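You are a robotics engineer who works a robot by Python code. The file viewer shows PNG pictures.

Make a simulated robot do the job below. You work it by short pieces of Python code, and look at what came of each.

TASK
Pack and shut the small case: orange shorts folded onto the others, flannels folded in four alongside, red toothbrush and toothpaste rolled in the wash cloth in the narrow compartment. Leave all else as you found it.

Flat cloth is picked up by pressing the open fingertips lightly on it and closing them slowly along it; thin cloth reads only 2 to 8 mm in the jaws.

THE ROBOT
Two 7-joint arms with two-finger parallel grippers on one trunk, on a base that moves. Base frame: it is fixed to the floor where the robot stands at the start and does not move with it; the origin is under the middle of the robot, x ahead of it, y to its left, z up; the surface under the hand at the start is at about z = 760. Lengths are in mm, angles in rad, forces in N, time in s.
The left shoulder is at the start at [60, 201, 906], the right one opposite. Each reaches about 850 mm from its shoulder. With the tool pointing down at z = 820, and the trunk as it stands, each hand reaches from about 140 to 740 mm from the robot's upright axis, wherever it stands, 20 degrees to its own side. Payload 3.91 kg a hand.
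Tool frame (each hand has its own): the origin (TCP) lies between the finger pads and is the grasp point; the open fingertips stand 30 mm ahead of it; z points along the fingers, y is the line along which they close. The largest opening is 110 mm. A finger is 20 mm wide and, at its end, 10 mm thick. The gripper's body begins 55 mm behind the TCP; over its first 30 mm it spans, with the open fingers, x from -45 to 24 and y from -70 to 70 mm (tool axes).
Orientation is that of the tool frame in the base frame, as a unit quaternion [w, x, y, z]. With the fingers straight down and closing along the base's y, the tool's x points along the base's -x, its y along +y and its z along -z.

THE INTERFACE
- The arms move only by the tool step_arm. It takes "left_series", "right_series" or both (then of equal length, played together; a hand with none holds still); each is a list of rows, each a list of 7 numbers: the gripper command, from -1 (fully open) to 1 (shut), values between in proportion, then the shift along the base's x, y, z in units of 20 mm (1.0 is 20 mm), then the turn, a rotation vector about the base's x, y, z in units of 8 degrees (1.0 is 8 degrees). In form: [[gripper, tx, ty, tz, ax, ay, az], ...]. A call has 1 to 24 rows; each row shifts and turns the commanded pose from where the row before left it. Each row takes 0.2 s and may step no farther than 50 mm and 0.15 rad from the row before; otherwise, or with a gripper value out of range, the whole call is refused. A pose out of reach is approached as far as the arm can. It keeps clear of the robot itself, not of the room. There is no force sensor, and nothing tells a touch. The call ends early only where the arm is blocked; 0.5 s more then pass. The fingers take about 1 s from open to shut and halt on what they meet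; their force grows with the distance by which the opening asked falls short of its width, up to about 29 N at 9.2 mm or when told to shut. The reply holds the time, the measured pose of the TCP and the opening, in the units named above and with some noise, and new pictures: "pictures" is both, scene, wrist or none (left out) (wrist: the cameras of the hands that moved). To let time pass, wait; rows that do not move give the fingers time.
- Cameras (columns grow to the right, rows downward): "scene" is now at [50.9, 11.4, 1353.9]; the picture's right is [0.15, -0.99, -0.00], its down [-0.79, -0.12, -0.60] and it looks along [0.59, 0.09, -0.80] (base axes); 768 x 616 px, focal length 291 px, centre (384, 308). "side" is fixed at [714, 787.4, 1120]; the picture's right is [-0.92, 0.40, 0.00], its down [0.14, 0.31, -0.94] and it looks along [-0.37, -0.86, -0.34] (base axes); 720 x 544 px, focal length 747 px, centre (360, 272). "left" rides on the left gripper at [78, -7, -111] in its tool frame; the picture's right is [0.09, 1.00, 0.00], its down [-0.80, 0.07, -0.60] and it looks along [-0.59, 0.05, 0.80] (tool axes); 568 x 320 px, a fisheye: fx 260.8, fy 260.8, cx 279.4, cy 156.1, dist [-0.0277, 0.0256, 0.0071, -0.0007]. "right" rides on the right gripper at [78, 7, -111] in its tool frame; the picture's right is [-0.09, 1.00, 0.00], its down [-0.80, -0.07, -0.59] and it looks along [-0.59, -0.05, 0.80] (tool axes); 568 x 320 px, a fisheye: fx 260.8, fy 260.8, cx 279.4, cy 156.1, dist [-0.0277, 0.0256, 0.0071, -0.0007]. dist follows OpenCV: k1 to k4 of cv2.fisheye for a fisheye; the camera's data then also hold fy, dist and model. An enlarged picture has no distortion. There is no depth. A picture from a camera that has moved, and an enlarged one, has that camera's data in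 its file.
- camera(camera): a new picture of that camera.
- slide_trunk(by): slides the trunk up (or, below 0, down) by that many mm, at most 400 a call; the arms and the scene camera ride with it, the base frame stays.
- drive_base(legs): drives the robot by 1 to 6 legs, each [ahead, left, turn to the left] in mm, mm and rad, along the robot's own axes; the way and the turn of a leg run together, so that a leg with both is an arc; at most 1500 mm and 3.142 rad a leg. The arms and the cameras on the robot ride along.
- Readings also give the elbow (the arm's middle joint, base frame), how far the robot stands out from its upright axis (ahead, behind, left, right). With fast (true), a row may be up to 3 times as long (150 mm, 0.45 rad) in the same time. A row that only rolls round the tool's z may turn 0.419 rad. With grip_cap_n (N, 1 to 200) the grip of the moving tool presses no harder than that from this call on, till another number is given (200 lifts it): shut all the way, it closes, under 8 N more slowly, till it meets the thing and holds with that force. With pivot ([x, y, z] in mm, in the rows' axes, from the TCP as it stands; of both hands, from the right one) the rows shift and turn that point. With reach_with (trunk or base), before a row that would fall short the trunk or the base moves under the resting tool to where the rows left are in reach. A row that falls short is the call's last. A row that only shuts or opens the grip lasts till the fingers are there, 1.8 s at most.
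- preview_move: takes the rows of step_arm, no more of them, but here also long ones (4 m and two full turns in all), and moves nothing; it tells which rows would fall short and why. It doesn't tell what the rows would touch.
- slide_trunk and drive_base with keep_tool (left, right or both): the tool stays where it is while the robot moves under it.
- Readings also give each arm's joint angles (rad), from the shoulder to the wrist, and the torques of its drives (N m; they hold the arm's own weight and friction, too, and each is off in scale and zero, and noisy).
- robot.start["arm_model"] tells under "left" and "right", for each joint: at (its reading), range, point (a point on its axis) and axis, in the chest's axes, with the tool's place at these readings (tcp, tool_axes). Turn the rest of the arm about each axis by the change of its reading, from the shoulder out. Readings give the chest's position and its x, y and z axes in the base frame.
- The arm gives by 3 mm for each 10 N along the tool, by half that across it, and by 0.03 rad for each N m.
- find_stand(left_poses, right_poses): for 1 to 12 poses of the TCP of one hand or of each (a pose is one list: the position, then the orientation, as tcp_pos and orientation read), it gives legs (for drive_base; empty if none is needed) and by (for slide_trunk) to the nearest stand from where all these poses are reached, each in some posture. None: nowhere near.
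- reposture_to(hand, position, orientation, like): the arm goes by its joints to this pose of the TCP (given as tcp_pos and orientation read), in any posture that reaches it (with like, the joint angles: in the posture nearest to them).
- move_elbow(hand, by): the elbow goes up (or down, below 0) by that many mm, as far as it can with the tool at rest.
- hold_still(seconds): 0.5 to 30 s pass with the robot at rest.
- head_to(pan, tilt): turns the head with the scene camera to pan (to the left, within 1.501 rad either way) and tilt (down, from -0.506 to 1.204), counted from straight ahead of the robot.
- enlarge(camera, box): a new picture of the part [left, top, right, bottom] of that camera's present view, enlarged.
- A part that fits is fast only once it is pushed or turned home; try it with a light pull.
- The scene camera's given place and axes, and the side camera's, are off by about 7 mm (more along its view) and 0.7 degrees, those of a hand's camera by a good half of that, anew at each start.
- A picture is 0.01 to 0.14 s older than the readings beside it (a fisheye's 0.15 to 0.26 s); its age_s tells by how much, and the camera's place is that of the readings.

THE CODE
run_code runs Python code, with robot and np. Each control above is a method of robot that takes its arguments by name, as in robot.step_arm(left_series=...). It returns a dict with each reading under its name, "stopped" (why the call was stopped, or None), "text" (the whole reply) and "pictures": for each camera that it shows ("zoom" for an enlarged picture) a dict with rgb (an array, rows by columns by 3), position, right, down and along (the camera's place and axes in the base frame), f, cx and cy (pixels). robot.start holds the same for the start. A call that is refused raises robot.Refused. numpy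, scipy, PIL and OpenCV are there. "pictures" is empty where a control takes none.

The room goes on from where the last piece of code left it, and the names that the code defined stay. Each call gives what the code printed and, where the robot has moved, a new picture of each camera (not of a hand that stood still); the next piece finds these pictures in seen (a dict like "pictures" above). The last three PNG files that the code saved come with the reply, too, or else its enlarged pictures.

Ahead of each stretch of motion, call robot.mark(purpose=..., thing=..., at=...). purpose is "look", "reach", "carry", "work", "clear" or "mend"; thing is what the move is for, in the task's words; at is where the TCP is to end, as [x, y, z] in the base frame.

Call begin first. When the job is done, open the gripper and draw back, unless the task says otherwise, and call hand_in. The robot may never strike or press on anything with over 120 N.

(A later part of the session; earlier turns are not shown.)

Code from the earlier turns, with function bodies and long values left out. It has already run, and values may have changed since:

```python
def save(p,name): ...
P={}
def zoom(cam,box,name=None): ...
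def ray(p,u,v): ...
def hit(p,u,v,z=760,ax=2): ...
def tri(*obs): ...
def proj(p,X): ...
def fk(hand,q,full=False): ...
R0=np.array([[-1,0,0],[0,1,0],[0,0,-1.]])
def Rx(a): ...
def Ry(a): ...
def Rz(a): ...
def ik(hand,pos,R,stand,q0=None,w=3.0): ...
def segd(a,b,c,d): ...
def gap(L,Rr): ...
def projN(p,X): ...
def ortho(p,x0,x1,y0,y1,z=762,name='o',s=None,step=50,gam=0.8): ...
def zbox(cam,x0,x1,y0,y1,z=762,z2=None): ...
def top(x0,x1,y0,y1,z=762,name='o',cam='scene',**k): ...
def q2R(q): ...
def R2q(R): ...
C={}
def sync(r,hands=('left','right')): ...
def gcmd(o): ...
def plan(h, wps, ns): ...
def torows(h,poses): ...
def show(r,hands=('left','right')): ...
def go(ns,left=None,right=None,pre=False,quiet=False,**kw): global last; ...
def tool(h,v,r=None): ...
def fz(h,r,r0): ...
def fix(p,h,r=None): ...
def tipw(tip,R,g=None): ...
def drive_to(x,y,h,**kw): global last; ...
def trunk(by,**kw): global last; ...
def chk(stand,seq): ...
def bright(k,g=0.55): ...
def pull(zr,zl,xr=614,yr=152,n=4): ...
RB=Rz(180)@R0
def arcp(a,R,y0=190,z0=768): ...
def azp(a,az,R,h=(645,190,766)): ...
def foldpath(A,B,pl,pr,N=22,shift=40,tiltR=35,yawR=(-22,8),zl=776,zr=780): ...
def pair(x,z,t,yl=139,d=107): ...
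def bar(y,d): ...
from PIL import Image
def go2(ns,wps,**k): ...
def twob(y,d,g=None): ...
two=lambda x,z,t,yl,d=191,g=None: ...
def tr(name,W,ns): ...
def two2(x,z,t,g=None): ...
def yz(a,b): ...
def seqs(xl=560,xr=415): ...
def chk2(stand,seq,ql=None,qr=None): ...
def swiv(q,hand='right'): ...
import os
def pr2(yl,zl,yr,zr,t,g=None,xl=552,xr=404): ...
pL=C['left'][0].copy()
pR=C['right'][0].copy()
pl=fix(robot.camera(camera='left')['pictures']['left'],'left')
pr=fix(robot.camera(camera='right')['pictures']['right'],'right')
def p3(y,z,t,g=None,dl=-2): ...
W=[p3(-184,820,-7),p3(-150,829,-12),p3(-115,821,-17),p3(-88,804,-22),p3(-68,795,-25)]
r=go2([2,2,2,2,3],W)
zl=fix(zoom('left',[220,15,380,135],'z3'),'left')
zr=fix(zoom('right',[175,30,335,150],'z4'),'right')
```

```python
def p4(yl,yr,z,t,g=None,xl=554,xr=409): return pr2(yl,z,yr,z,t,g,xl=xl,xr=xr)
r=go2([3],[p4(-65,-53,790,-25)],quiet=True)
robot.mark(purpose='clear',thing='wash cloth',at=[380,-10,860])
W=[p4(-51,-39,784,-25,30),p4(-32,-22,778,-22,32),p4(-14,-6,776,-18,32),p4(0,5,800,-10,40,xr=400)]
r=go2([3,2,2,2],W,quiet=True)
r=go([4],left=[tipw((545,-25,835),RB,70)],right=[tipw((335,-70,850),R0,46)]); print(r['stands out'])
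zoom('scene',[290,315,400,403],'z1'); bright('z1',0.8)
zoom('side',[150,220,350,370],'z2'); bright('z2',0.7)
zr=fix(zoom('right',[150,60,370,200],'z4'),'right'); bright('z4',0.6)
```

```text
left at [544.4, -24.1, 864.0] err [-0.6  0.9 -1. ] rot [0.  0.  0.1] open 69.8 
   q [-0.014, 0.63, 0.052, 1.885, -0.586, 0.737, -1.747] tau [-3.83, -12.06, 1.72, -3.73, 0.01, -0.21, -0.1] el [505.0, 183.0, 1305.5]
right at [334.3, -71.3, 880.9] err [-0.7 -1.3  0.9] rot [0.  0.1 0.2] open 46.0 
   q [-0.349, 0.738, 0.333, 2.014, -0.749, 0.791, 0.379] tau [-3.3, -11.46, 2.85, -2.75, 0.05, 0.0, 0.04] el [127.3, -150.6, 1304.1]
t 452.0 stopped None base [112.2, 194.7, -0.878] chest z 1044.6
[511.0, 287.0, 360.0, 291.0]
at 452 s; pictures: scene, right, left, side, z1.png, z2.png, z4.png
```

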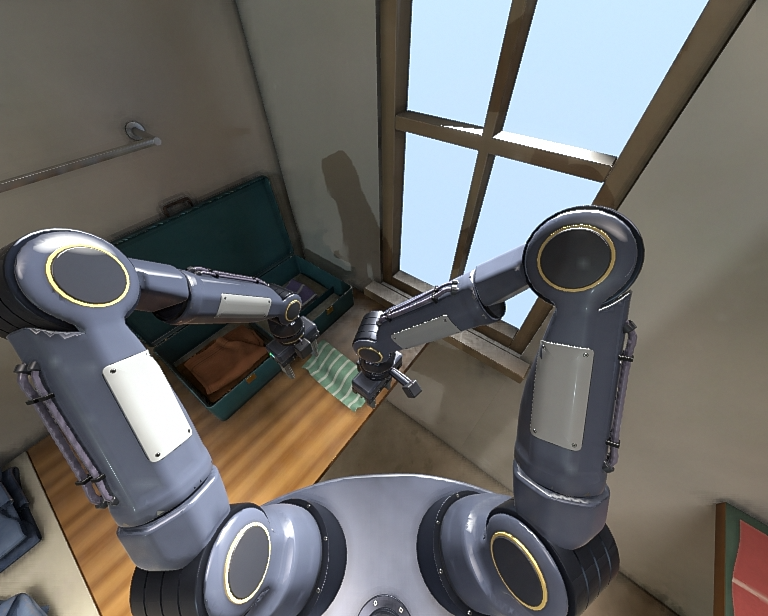

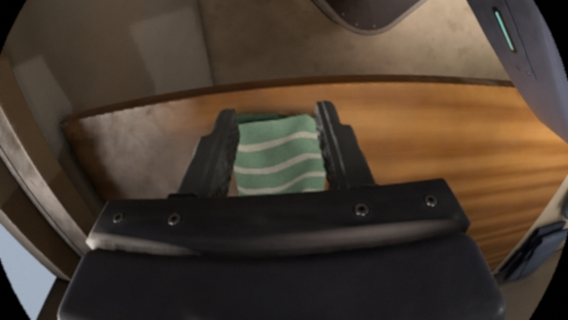

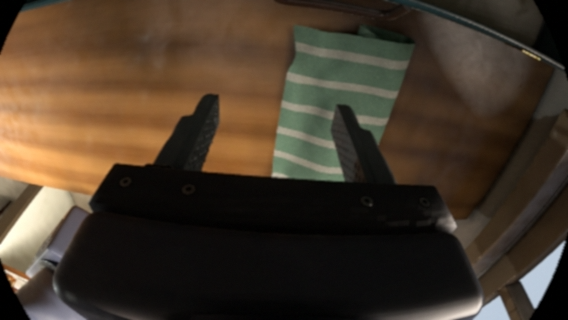

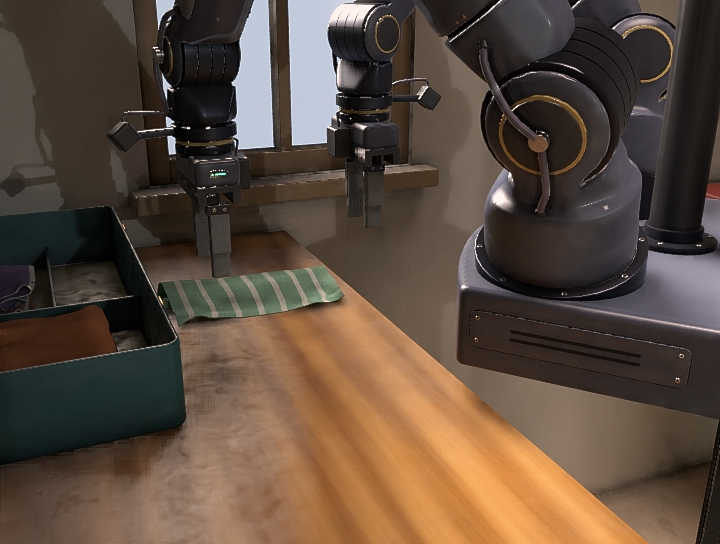

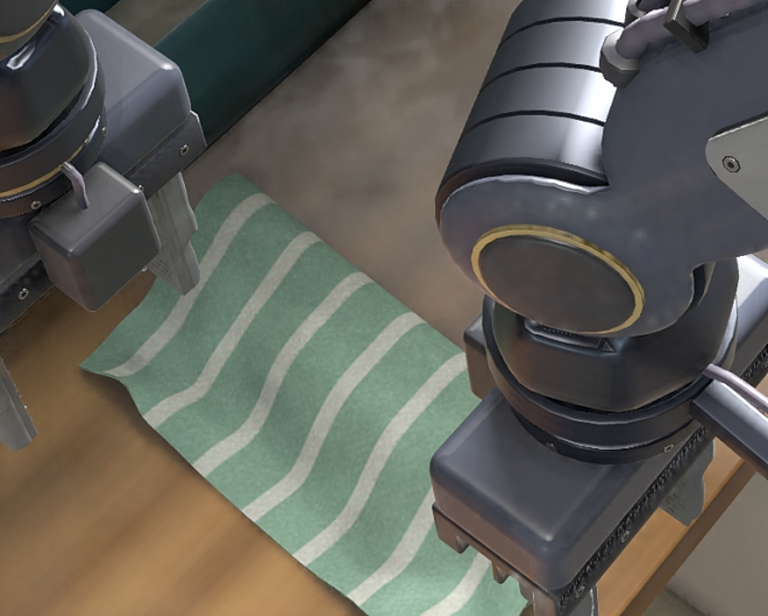

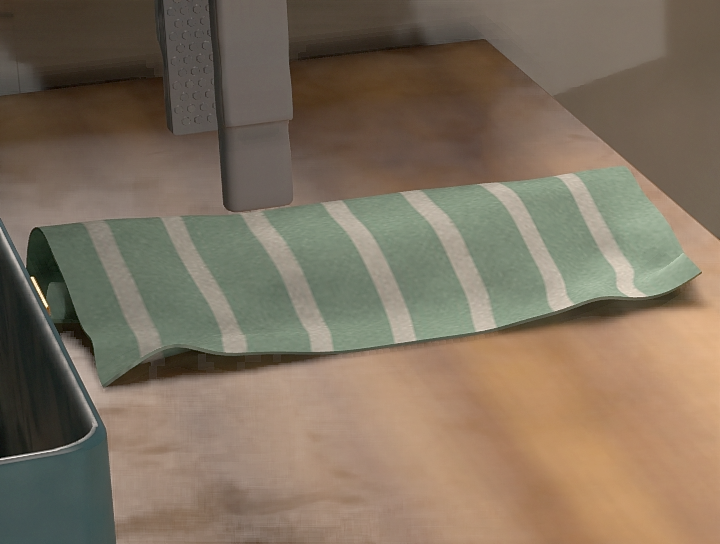

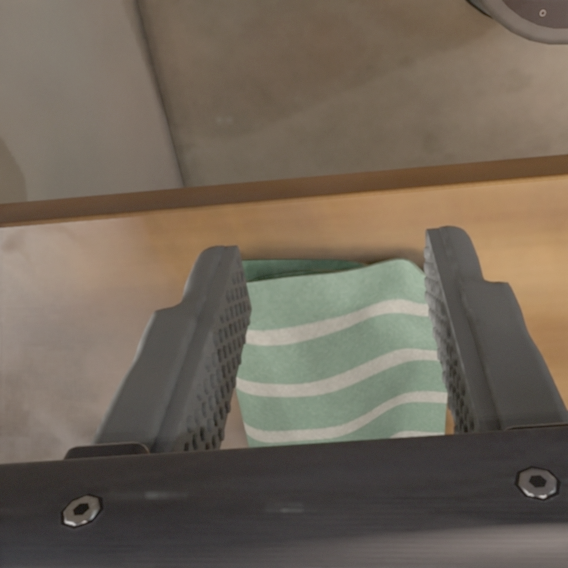

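```python
pl=fix(robot.camera(camera='left')['pictures']['left'],'left')
ortho(pl,450,640,-170,10,770,'o3',step=10,s=4)
top(350,630,-180,20,770,'o1',step=10,s=3.2)
z1,z2=P['z1'],P['z2']
print('tail corner far',tri((z1,80,366),(z2,106,386)))
print('tail edge',[np.round(hit(z1,*uv,762)) for uv in [(147,424),(200,473),(250,518),(300,563),(355,605)]])
print('top right silhouettes',[np.round(hit(z1,*uv,782)) for uv in [(238,175),(315,238),(418,320),(462,355)]])
print('side top line',[np.round(hit(z2,*uv,-112,1)) for uv in [(40,227),(170,217),(335,202),(490,183),(625,167)]])
```

```text
o3 px->mm: x=640-row/4.000, y=10-col/4.000
o1 px->mm: x=630-row/3.200, y=20-col/3.200
tail corner far (array([590.4, -44.1, 755.3]), [1.5, 1.5])
tail edge [array([547., -41., 762.]), array([515., -39., 762.]), array([486., -38., 762.]), array([458., -36., 762.]), array([430., -36., 762.])]
top right silhouettes [array([ 592., -142.,  782.]), array([ 543., -138.,  782.]), array([ 483., -135.,  782.]), array([ 458., -133.,  782.])]
side top line [array([ 596., -112.,  788.]), array([ 552., -112.,  785.]), array([ 492., -112.,  782.]), array([ 433., -112.,  781.]), array([ 380., -112.,  779.])]
at 452 s; pictures: o3.png, o1.png
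```

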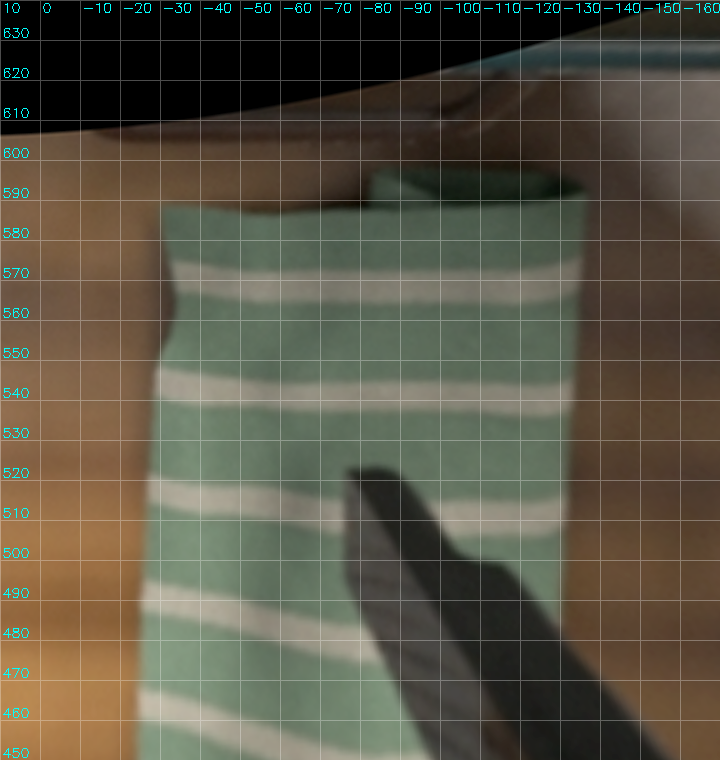

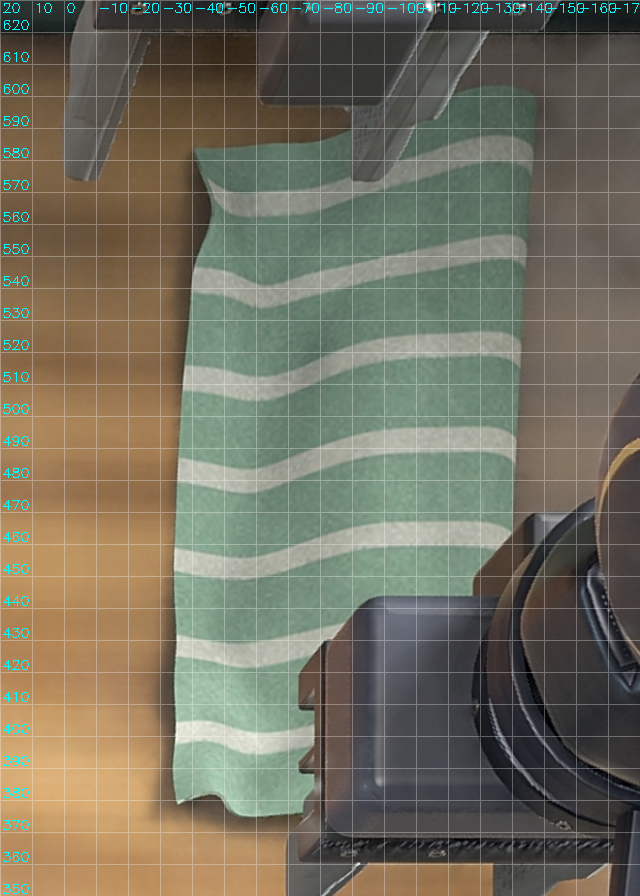

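```python
RG=Rz(-3)@RB
robot.mark(purpose='reach',thing='wash cloth roll',at=[481,-110,795])
r=go([4,3],left=[tipw((482,-101,805),RG,78),tipw((482,-102,766),RG,78)],right=[tipw((315,-100,862),R0,60),tipw((310,-105,865),R0,60)]); r1=r
zoom('left',[180,20,400,180],'z3'); bright('z3',0.6)
```

```text
left at [480.0, -103.0, 797.0] err [-2. -1.  1.] rot [ 0.1 -0.1 -0.1] open 78.1 
   q [-0.194, 0.929, 0.035, 1.751, -0.651, 0.644, -1.546] tau [-4.48, -14.46, 1.89, -3.3, -0.03, -0.17, -0.1] el [493.4, 87.6, 1252.6]
right at [310.4, -106.0, 893.0] err [ 0.4 -1.  -2. ] rot [0.2 0.1 0.2] open 60.4 
   q [-0.243, 0.646, 0.342, 2.047, -0.721, 0.815, 0.253] tau [-3.65, -10.61, 2.55, -3.35, 0.02, 0.03, -0.05] el [86.3, -161.2, 1315.7]
t 454.5 stopped None base [112.2, 194.7, -0.878] chest z 1043.6
at 455 s; pictures: scene, right, left, side, z3.png
```

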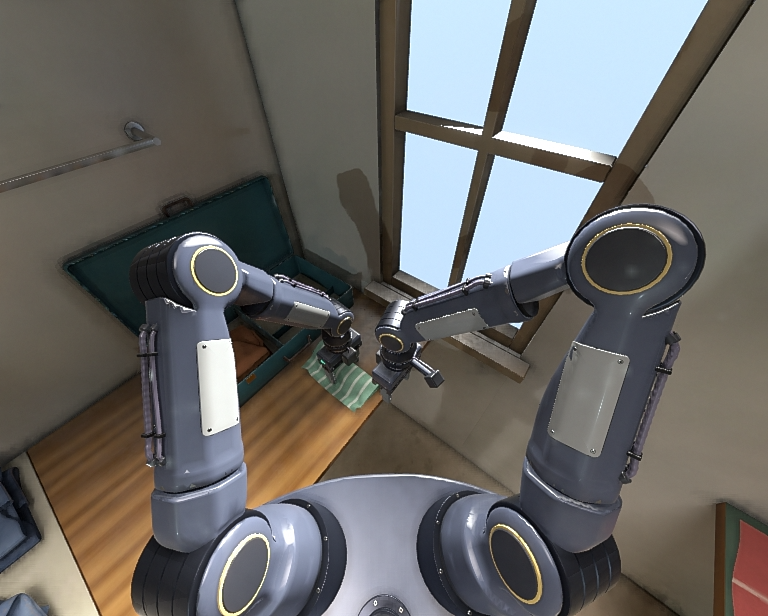

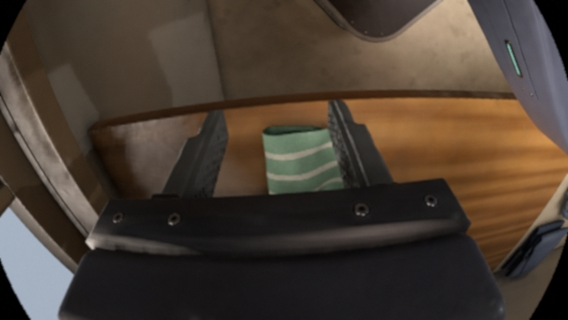

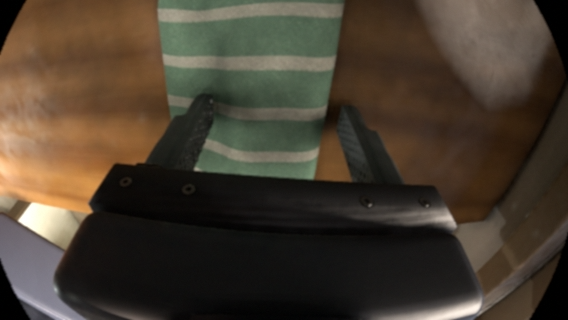

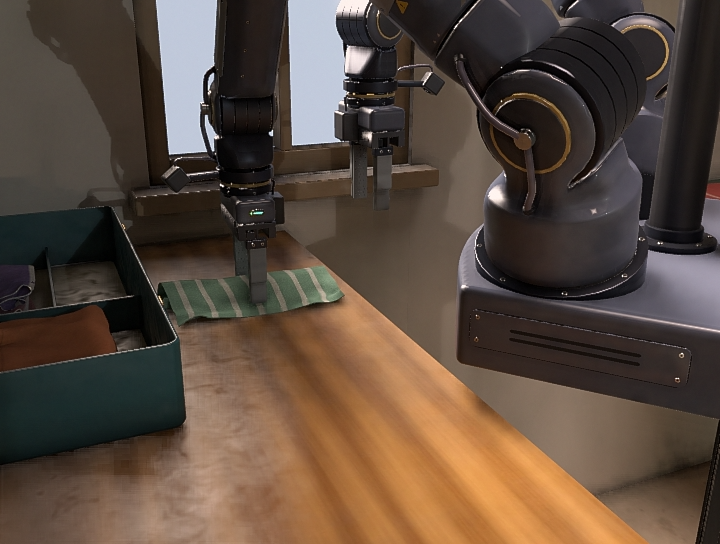

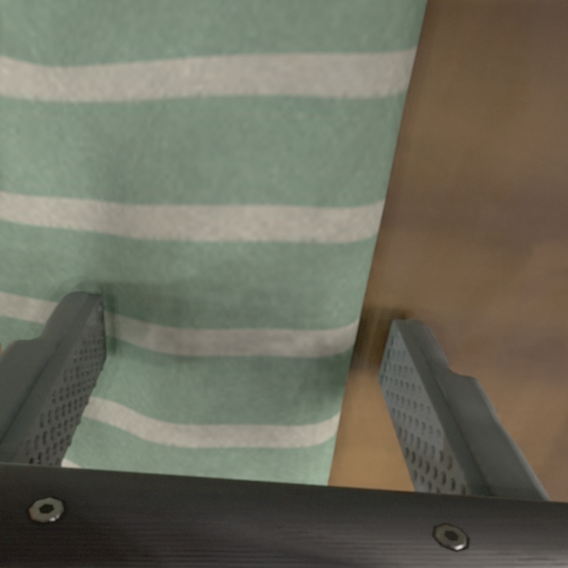

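```python
r=go([6,2],left=[tipw((482,-109,764.3),RG,42),tipw((482,-109,764.3),RG,0)],grip_cap_n=15,quiet=True)
r=go([1],left=[(None,None,0)]); print(fz('left',r,r1))
zoom('left',[180,20,400,180],'z3'); bright('z3',0.6)
zoom('side',[150,220,350,370],'z2'); bright('z2',0.7)
zoom('scene',[290,330,400,418],'z1'); bright('z1',0.8)
```

```text
left at [481.2, -108.5, 794.0] err [-0.8  0.5 -0.3] rot [ 0.1 -0.  -0.1] open 36.7 
   q [-0.194, 0.946, 0.042, 1.723, -0.646, 0.658, -1.552] tau [-4.98, -14.27, 1.74, -3.45, -0.01, -0.04, -0.06] el [494.5, 81.8, 1249.4]
t 462.4 stopped None base [112.2, 194.7, -0.878] chest z 1043.6
[ 0.1 -0.4 -0.3]
at 464 s; pictures: scene, left, side, z3.png, z2.png, z1.png
```

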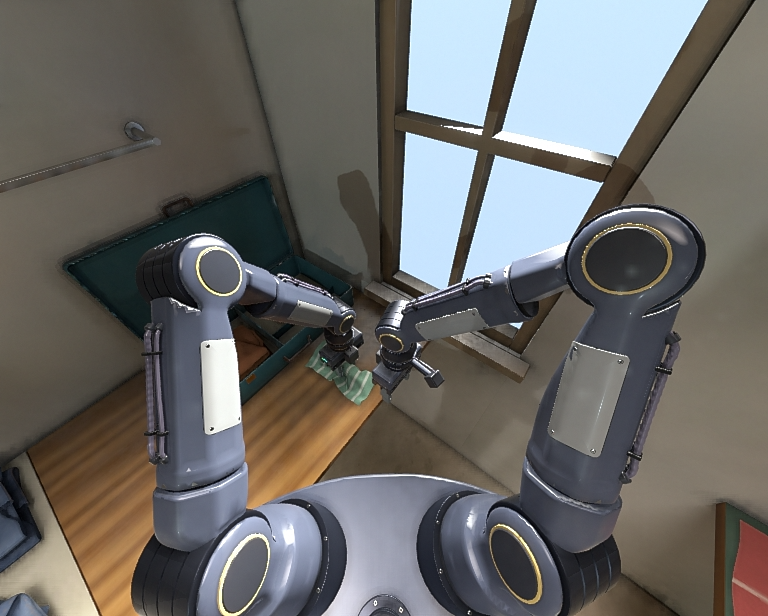

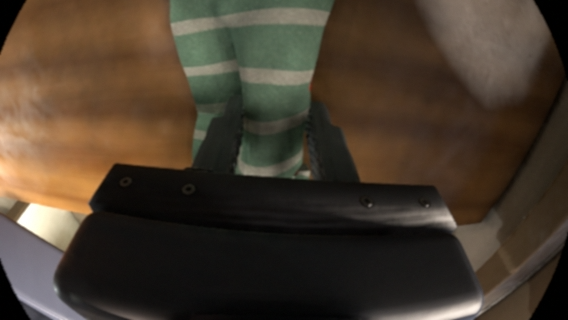

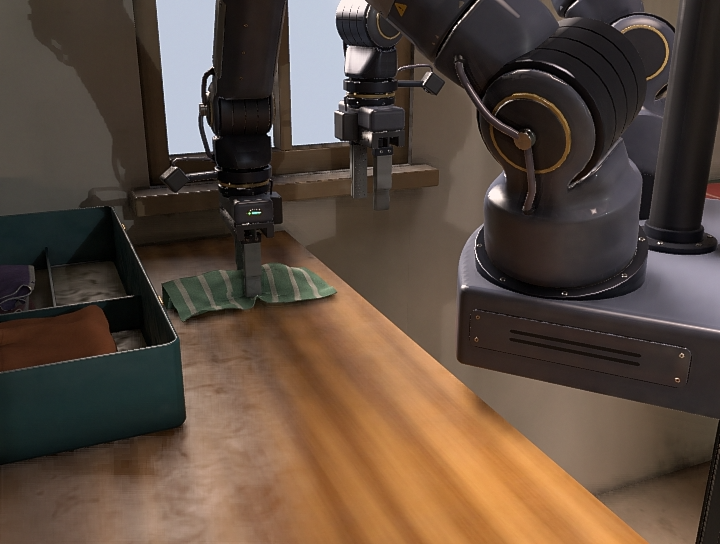

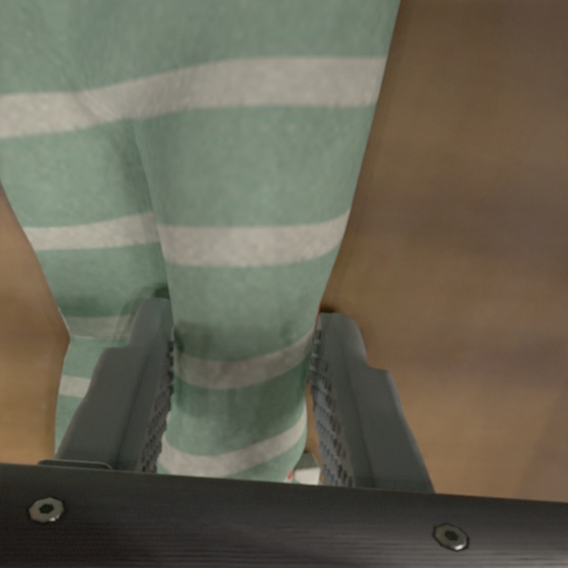

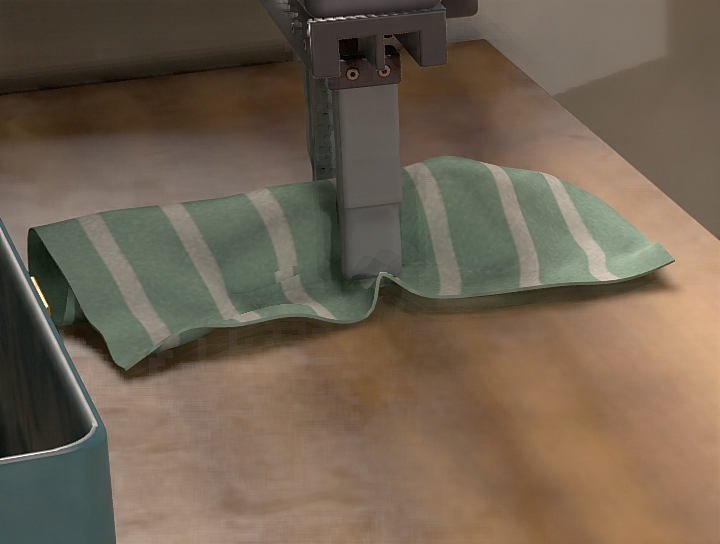

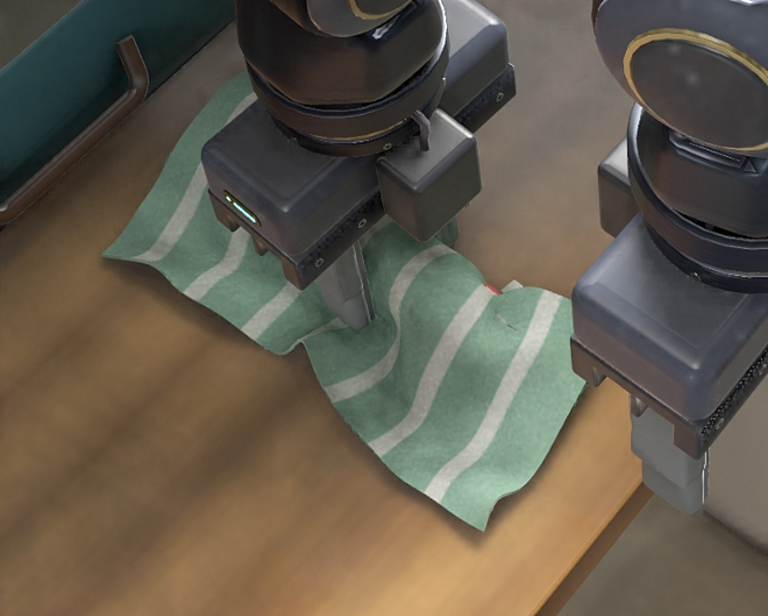

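```python
zoom('scene',[345,358,380,386],'z1'); bright('z1',0.7)
zoom('left',[265,130,335,190],'z3'); bright('z3',0.6)
zr=fix(zoom('right',[225,105,365,205],'z4'),'right'); bright('z4',0.6)
```

```text
at 465 s; pictures: z1.png, z3.png, z4.png
```

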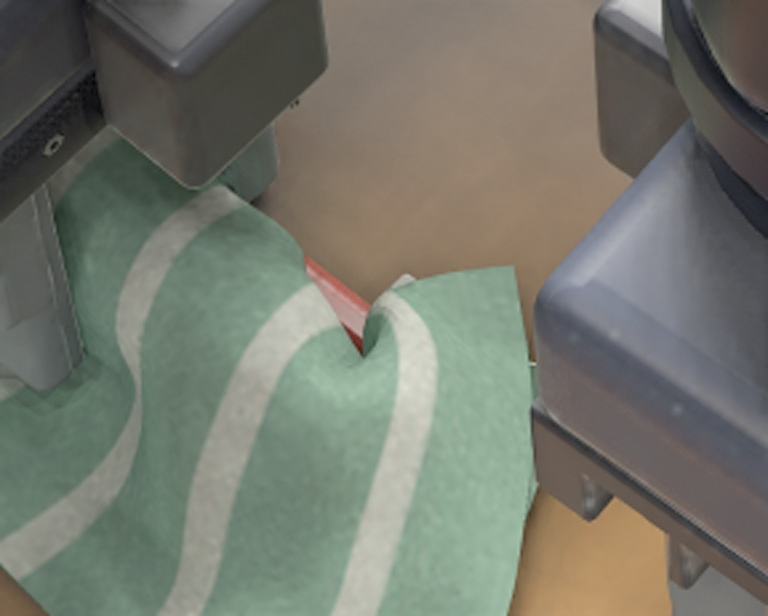

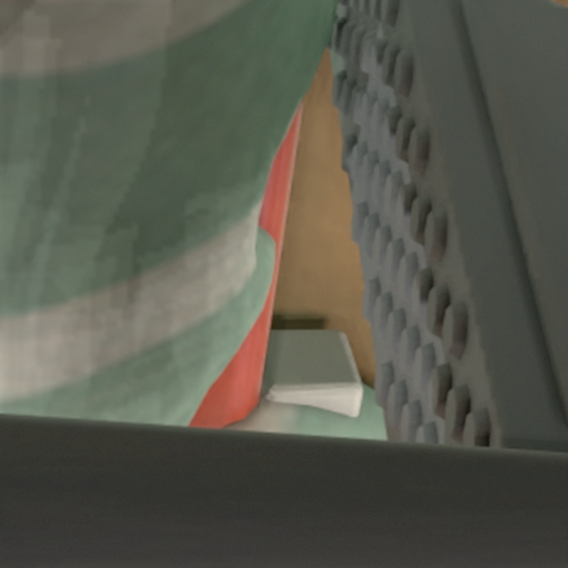

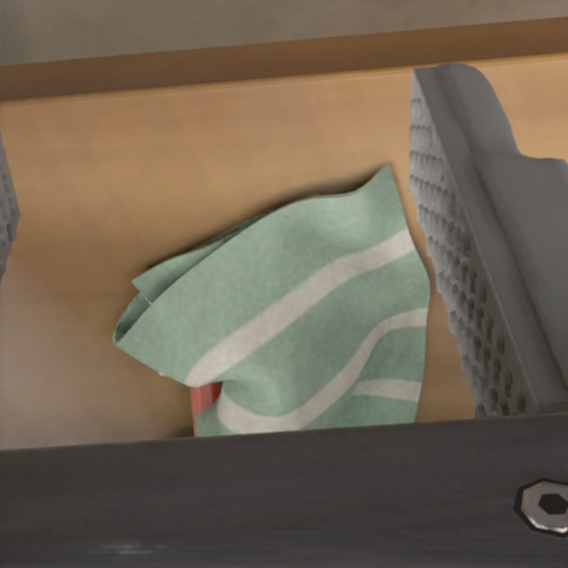

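```python
robot.mark(purpose='mend',thing='wash cloth roll',at=[482,-104,850])
r=go([4,3],left=[tipw((482,-104,767),RG,72),tipw((490,-102,822),RG,72)])
zoom('scene',[310,335,400,407],'z1'); bright('z1',0.7)
zl=fix(zoom('left',[190,0,390,180],'z3'),'left'); bright('z3',0.6)
zr=fix(zoom('right',[225,105,365,205],'z4'),'right'); bright('z4',0.6)
```

```text
left at [489.4, -101.5, 853.6] err [-0.6  0.5  1.6] rot [ 0.1 -0.  -0.1] open 71.6 
   q [-0.176, 0.801, 0.096, 1.744, -0.597, 0.785, -1.611] tau [-4.5, -13.12, 2.06, -4.44, 0.02, -0.01, -0.07] el [492.8, 120.6, 1281.7]
t 466.7 stopped None base [112.2, 194.7, -0.878] chest z 1043.6
at 467 s; pictures: scene, left, side, z1.png, z3.png, z4.png
```

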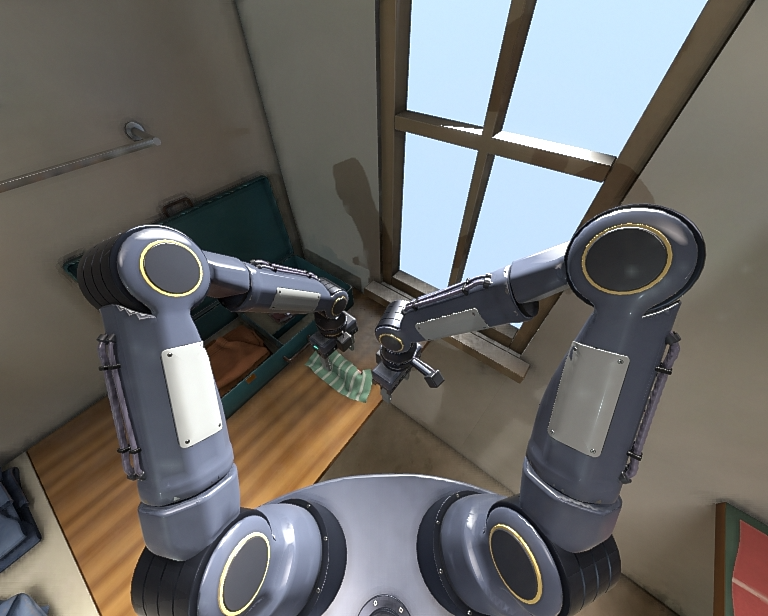

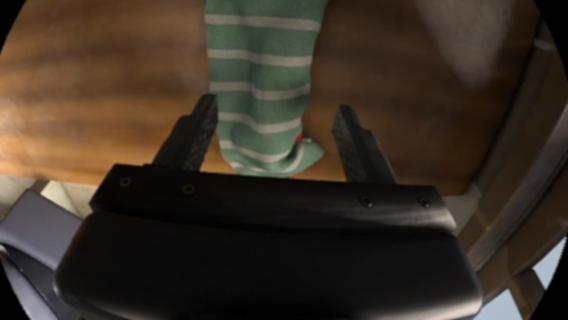

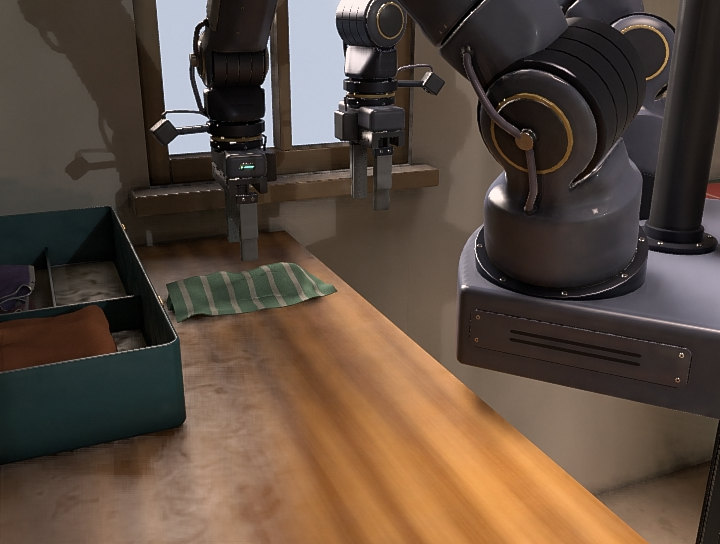

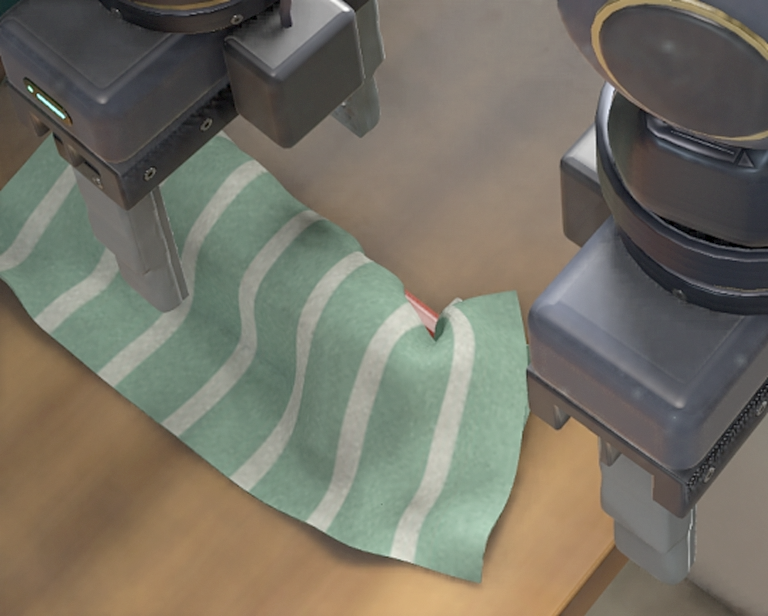

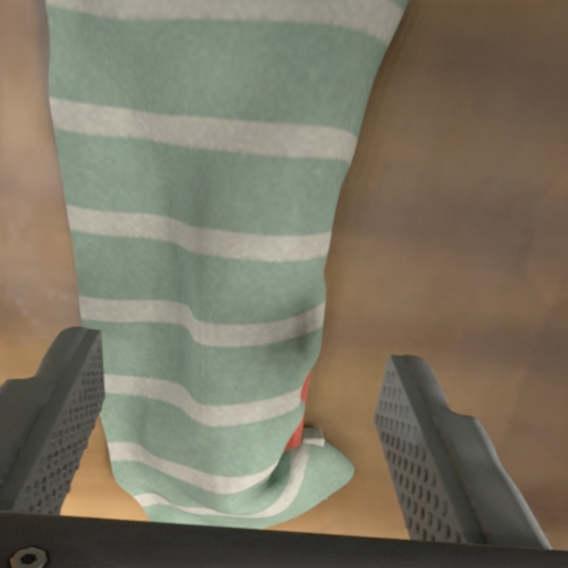

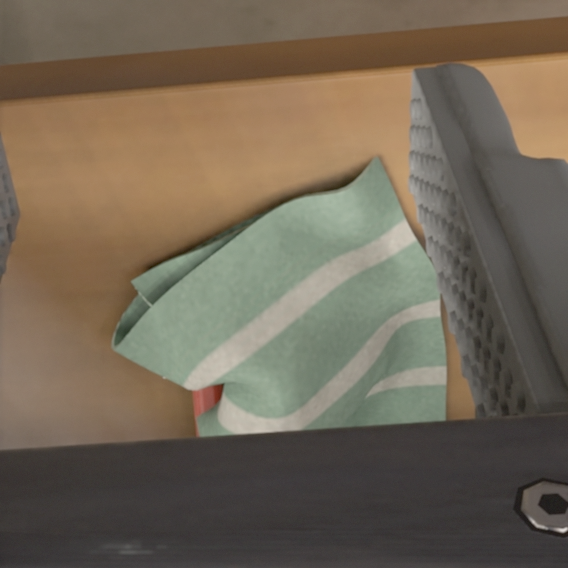

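```python
robot.mark(purpose='look',thing='red toothbrush',at=[430,-180,842])
RV=Rx(22)@Rz(90)@R0
Lw=[tipw((560,-40,850),RB,46),tipw((572,-15,850),RB,40)]
Rw=[tipw((345,-140,850),Rx(8)@Rz(35)@R0,75),tipw((432,-165,815),RV,85)]
go([5,8],left=Lw,right=Rw,pre=True)
r=go([5,8],left=Lw,right=Rw); print(r['stands out'])
zr=fix(zoom('right',[195,40,365,200],'z4'),'right'); bright('z4',0.6)
```

```text
left max step 25.8 mm 0.010 rad
right max step 14.2 mm 0.125 rad
every row is in reach
left at [573.7, -14.2, 880.9] err [1.7 0.8 0.9] rot [0.3 0.1 0.1] open 40.9 
   q [0.07, 0.592, 0.091, 1.838, -0.572, 0.806, -1.838] tau [-4.24, -12.18, 1.96, -4.11, -0.02, -0.1, -0.05] el [512.6, 202.7, 1306.1]
right at [430.2, -178.2, 843.9] err [-1.8 -2.   1.1] rot [-0.2  0.3 -0. ] open 85.3 
   q [0.136, 1.211, 0.757, 1.34, -0.756, 1.227, -1.637] tau [-5.67, -16.45, 5.58, -1.74, 0.5, 0.11, -0.01] el [136.0, -279.4, 1142.0]
t 470.5 stopped None base [112.2, 194.7, -0.878] chest z 1043.7
[609.0, 287.0, 379.0, 362.0]
at 471 s; pictures: scene, right, left, side, z4.png
```

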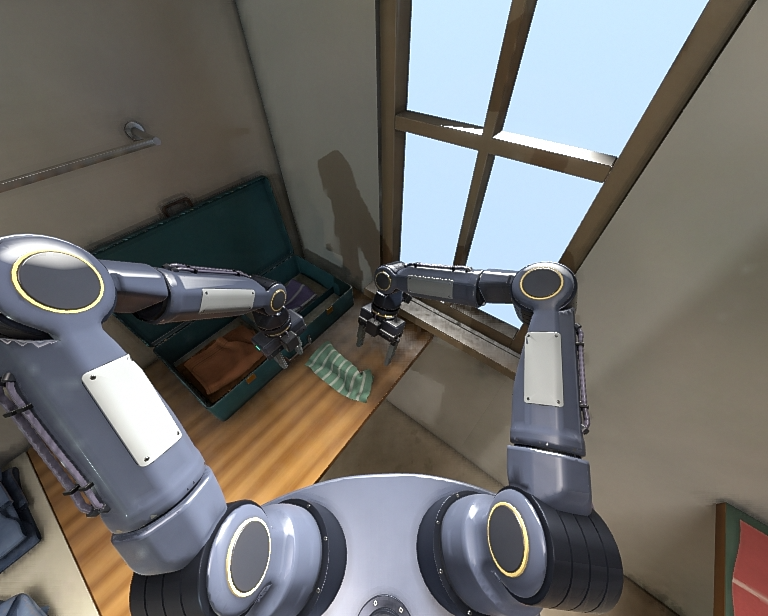

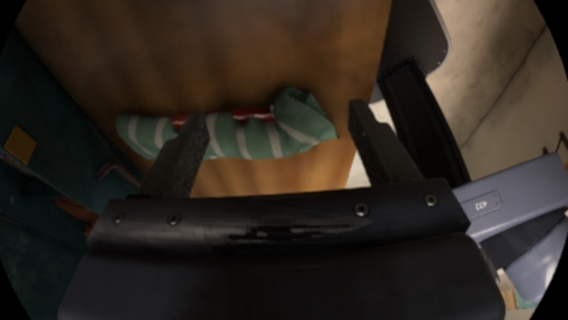

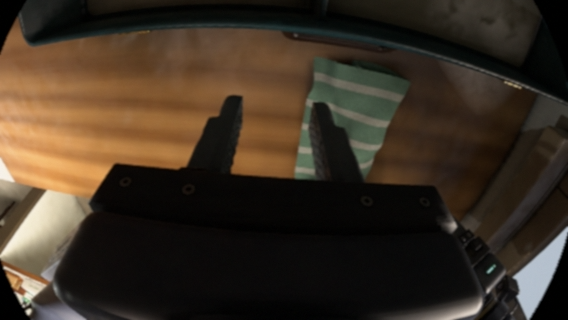

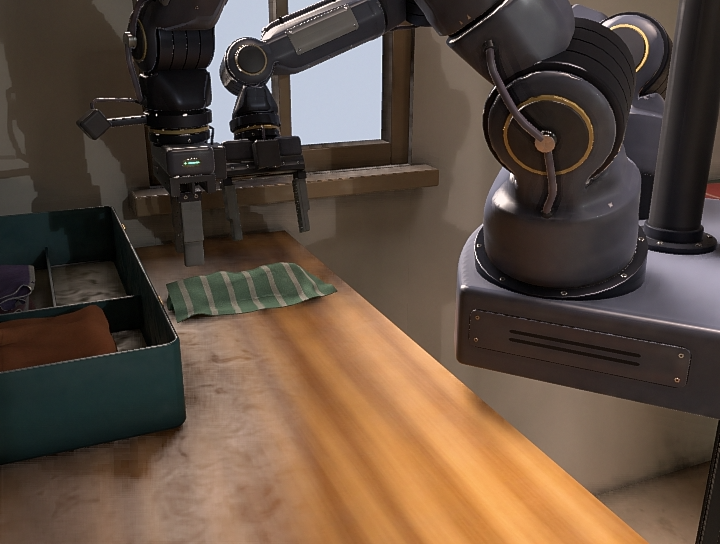

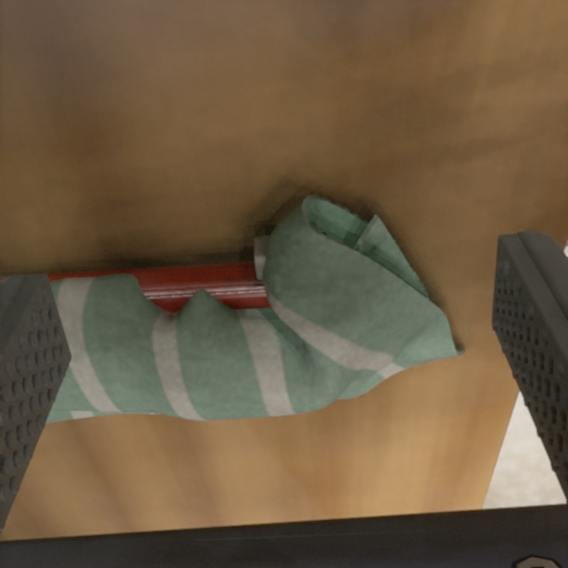

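```python
za=fix(zoom('right',[100,70,220,180],'z3'),'right'); bright('z3',0.55)
zb=fix(zoom('right',[225,70,345,170],'z4'),'right'); bright('z4',0.55)
top(350,630,-190,10,770,'o1',step=10,s=3.4)
```

```text
o1 px->mm: x=630-row/3.400, y=10-col/3.400
at 471 s; pictures: z3.png, z4.png, o1.png
```

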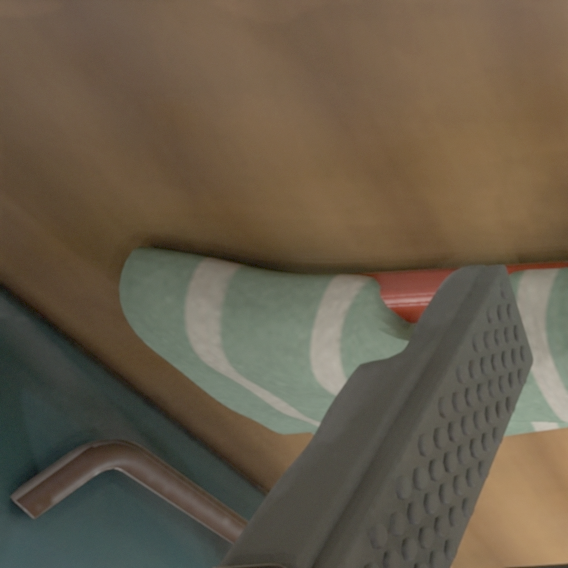

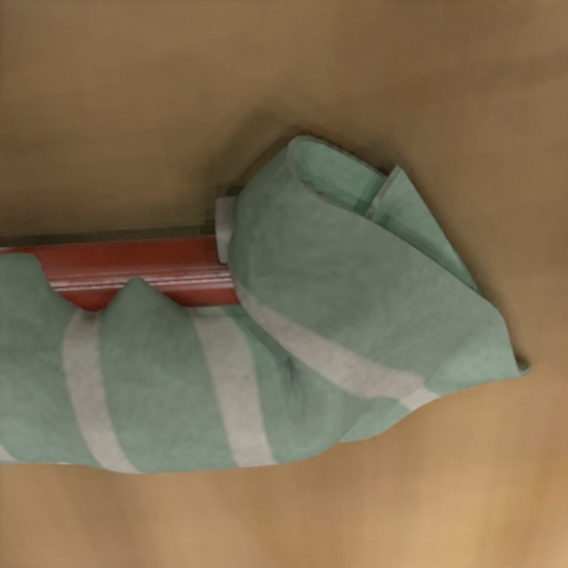

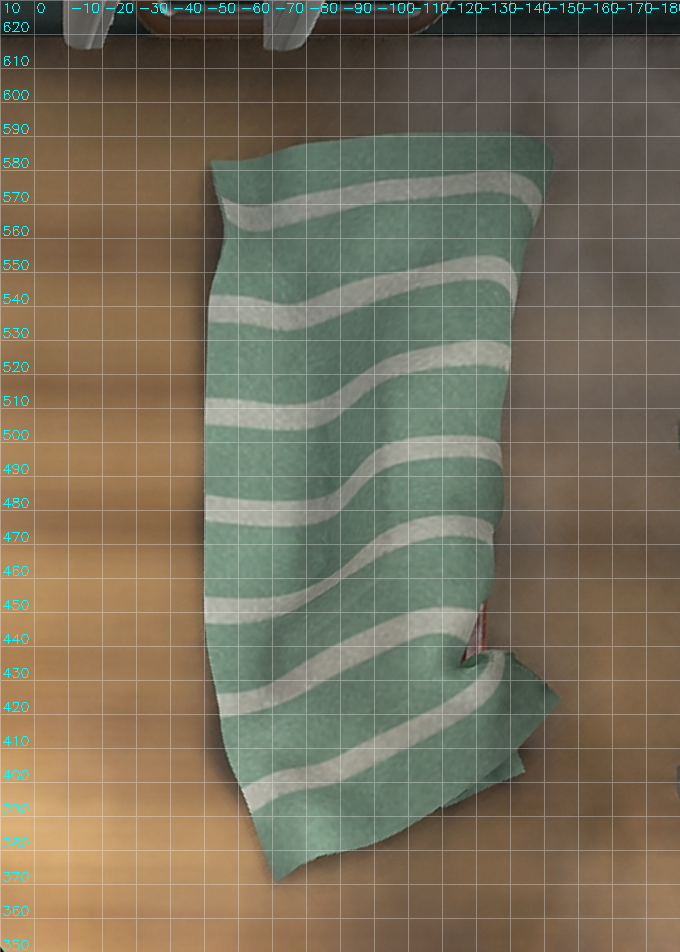

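```python
robot.mark(purpose='mend',thing='wash cloth',at=[418,-58,789])
Lw=[tipw((565,-35,830),RB,32),tipw((552,-55,790),RB,28)]
Rw=[tipw((405,-100,825),Rx(6)@Rz(25)@R0,45),tipw((418,-55,790),R0,28)]
go([9,4],left=Lw,right=Rw,pre=True)
r=go([9,4],left=Lw,right=Rw,grip_cap_n=200); r0=r
def both(y0,y1,z=762,xm=483):
    global pl,pr
    pl=fix(robot.camera(camera='left')['pictures']['left'],'left'); pr=fix(robot.camera(camera='right')['pictures']['right'],'right')
    ortho(pl,xm,620,y0,y1,z,'o3',step=10,s=4); ortho(pr,345,xm,y0,y1,z,'o4',step=10,s=4)
    a=np.vstack([np.array(Image.open('o3.png')),np.array(Image.open('o4.png'))]); Image.fromarray((255*(a/255.)**0.8).astype('u1')).save('o5.png'); os.remove('o3.png'); os.remove('o4.png')
both(-180,20)
zoom('side',[150,220,350,370],'z2'); bright('z2',0.7)
```

```text
left max step 14.3 mm 0.000 rad
right max step 18.5 mm 0.129 rad
every row is in reach
left at [551.7, -55.1, 819.5] err [-0.3 -0.1 -0.5] rot [-0.1  0.1  0.1] open 27.8 
   q [-0.021, 0.794, 0.031, 1.78, -0.614, 0.677, -1.717] tau [-4.78, -13.43, 1.88, -3.66, 0.0, -0.05, -0.07] el [520.2, 141.3, 1268.6]
right at [417.9, -55.7, 820.0] err [-0.1 -0.7  0. ] rot [-0.1  0.1  0.2] open 28.1 
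   q [-0.478, 1.04, 0.241, 1.723, -0.75, 0.766, 0.393] tau [-4.29, -14.32, 3.01, -3.26, 0.01, 0.04, -0.08] el [215.5, -137.8, 1249.4]
t 474.2 stopped None base [112.2, 194.7, -0.878] chest z 1043.9
o3 px->mm: x=620-row/4.000, y=20-col/4.000
o4 px->mm: x=483-row/4.000, y=20-col/4.000
at 474 s; pictures: scene, right, left, side, o5.png, z2.png
```

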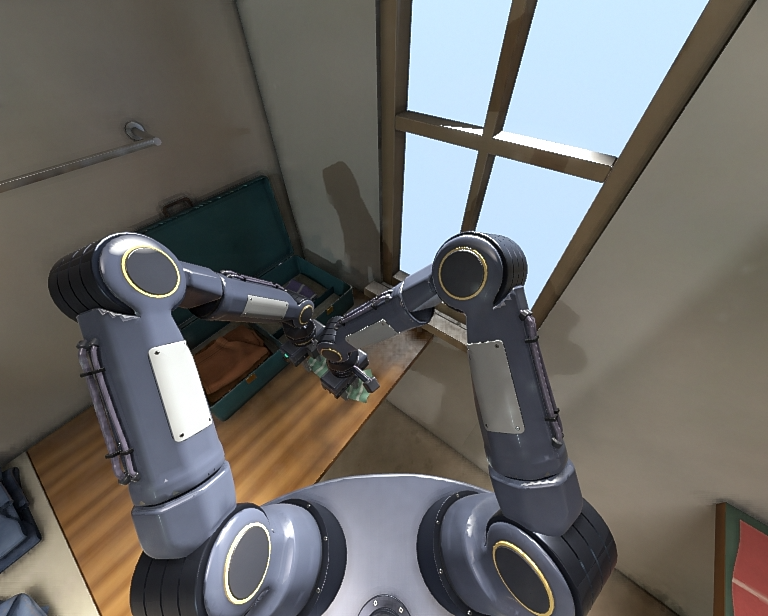

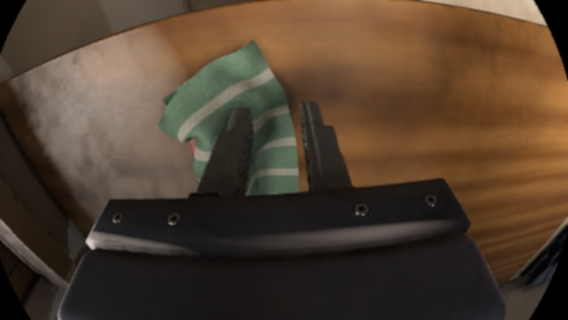

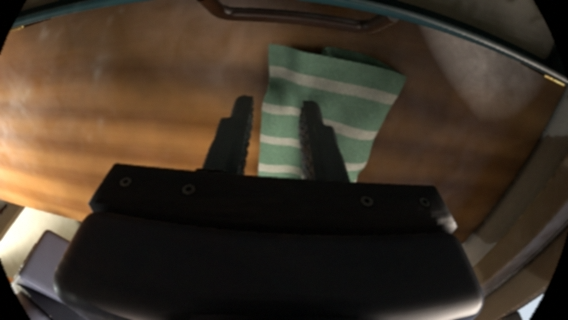

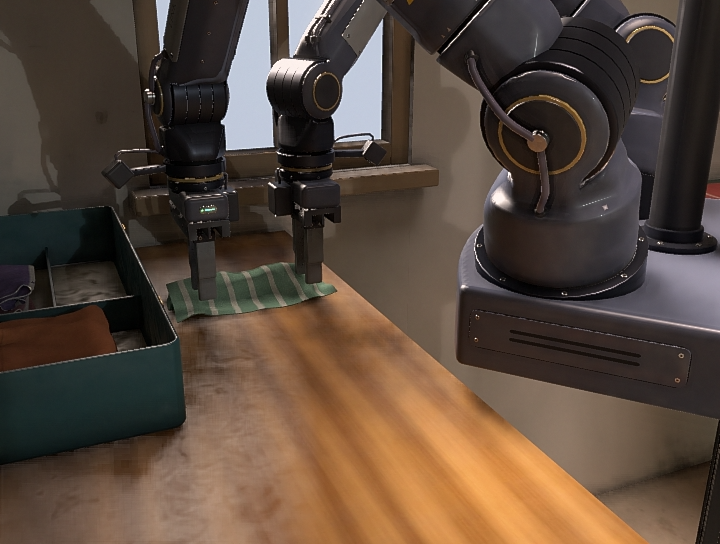

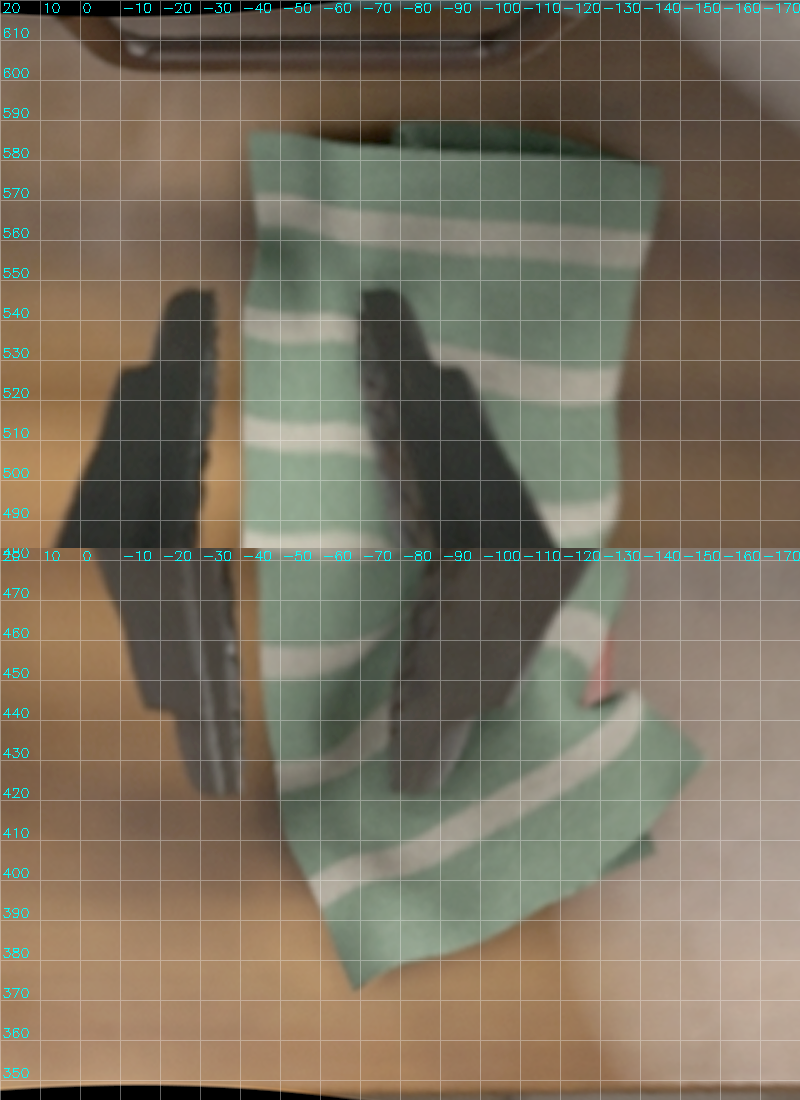

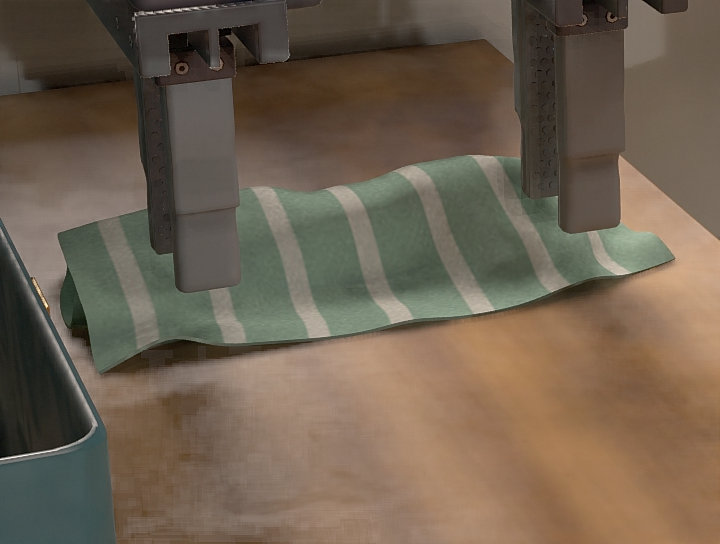

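```python
RY=Rz(10)@R0
r=go([2,2],left=[tipw((552.5,-60,769),RB,28),tipw((552.5,-60,758.5),RB,28)],right=[tipw((416,-62.5,769),RY,28),tipw((416,-62.5,758.6),RY,28)],quiet=True); r5=r
print(fz('left',r,r0),fz('right',r,r0),r['left_tcp_pos'],r['right_tcp_pos'])
pL=C['left'][0].copy(); pR=C['right'][0].copy()
r=go([5,1],left=[(pL+[0,-3,0],None,0),(None,None,0)],right=[(pR+[0,-3,0.3],None,0),(None,None,0)]); r6=r
if r['left_opening']>1 and r['right_opening']>1:
    r=go([2,3],left=[tipw((553,-68,778),RB),tipw((554,-92,812),Rx(3)@RB)],right=[tipw((416,-70,778),RY),tipw((417,-94,812),Rx(3)@Rz(4)@R0)])
zoom('side',[150,220,350,370],'z2'); bright('z2',0.7)
```

```text
[ 0.2 -0.4 -7.2] [-0.8  1.2 -7.2] [551.8, -58.2, 792.7] [414.2, -63.8, 792.9]
left at [553.2, -62.8, 791.9] err [0.7 0.2 3.4] rot [-0.3  0.3  0.2] open 2.8 
   q [-0.012, 0.878, 0.019, 1.738, -0.634, 0.632, -1.705] tau [-3.34, -11.79, 0.28, -2.5, -0.13, 0.13, -0.05] el [528.7, 123.4, 1246.6]
right at [416.2, -66.8, 793.3] err [ 0.2 -1.3  4.4] rot [-0.1 -0.1  0.3] open 1.9 
   q [-0.435, 1.101, 0.236, 1.71, -0.826, 0.721, 0.241] tau [-4.08, -10.94, 1.96, -1.41, 0.24, -0.01, 0.0] el [226.2, -148.5, 1231.7]
t 482.8 stopped None base [112.2, 194.7, -0.878] chest z 1044.5
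left at [554.0, -93.0, 842.5] err [0.  0.6 0.5] rot [-0.   0.2  0.2] open 2.8 
   q [-0.068, 0.843, 0.072, 1.607, -0.571, 0.867, -1.728] tau [-4.84, -14.75, 1.78, -4.38, -0.11, -0.07, -0.03] el [515.5, 123.3, 1261.9]
right at [416.4, -96.8, 842.4] err [-0.6 -1.2  0.4] rot [-0.1  0.1  0.1] open 1.8 
   q [-0.34, 0.986, 0.302, 1.677, -0.7, 0.846, 0.161] tau [-4.09, -14.17, 2.84, -2.8, 0.02, 0.06, -0.04] el [185.5, -167.8, 1250.8]
t 484.8 stopped None base [112.2, 194.7, -0.878] chest z 1046.1
at 485 s; pictures: scene, right, left, side, z2.png
```

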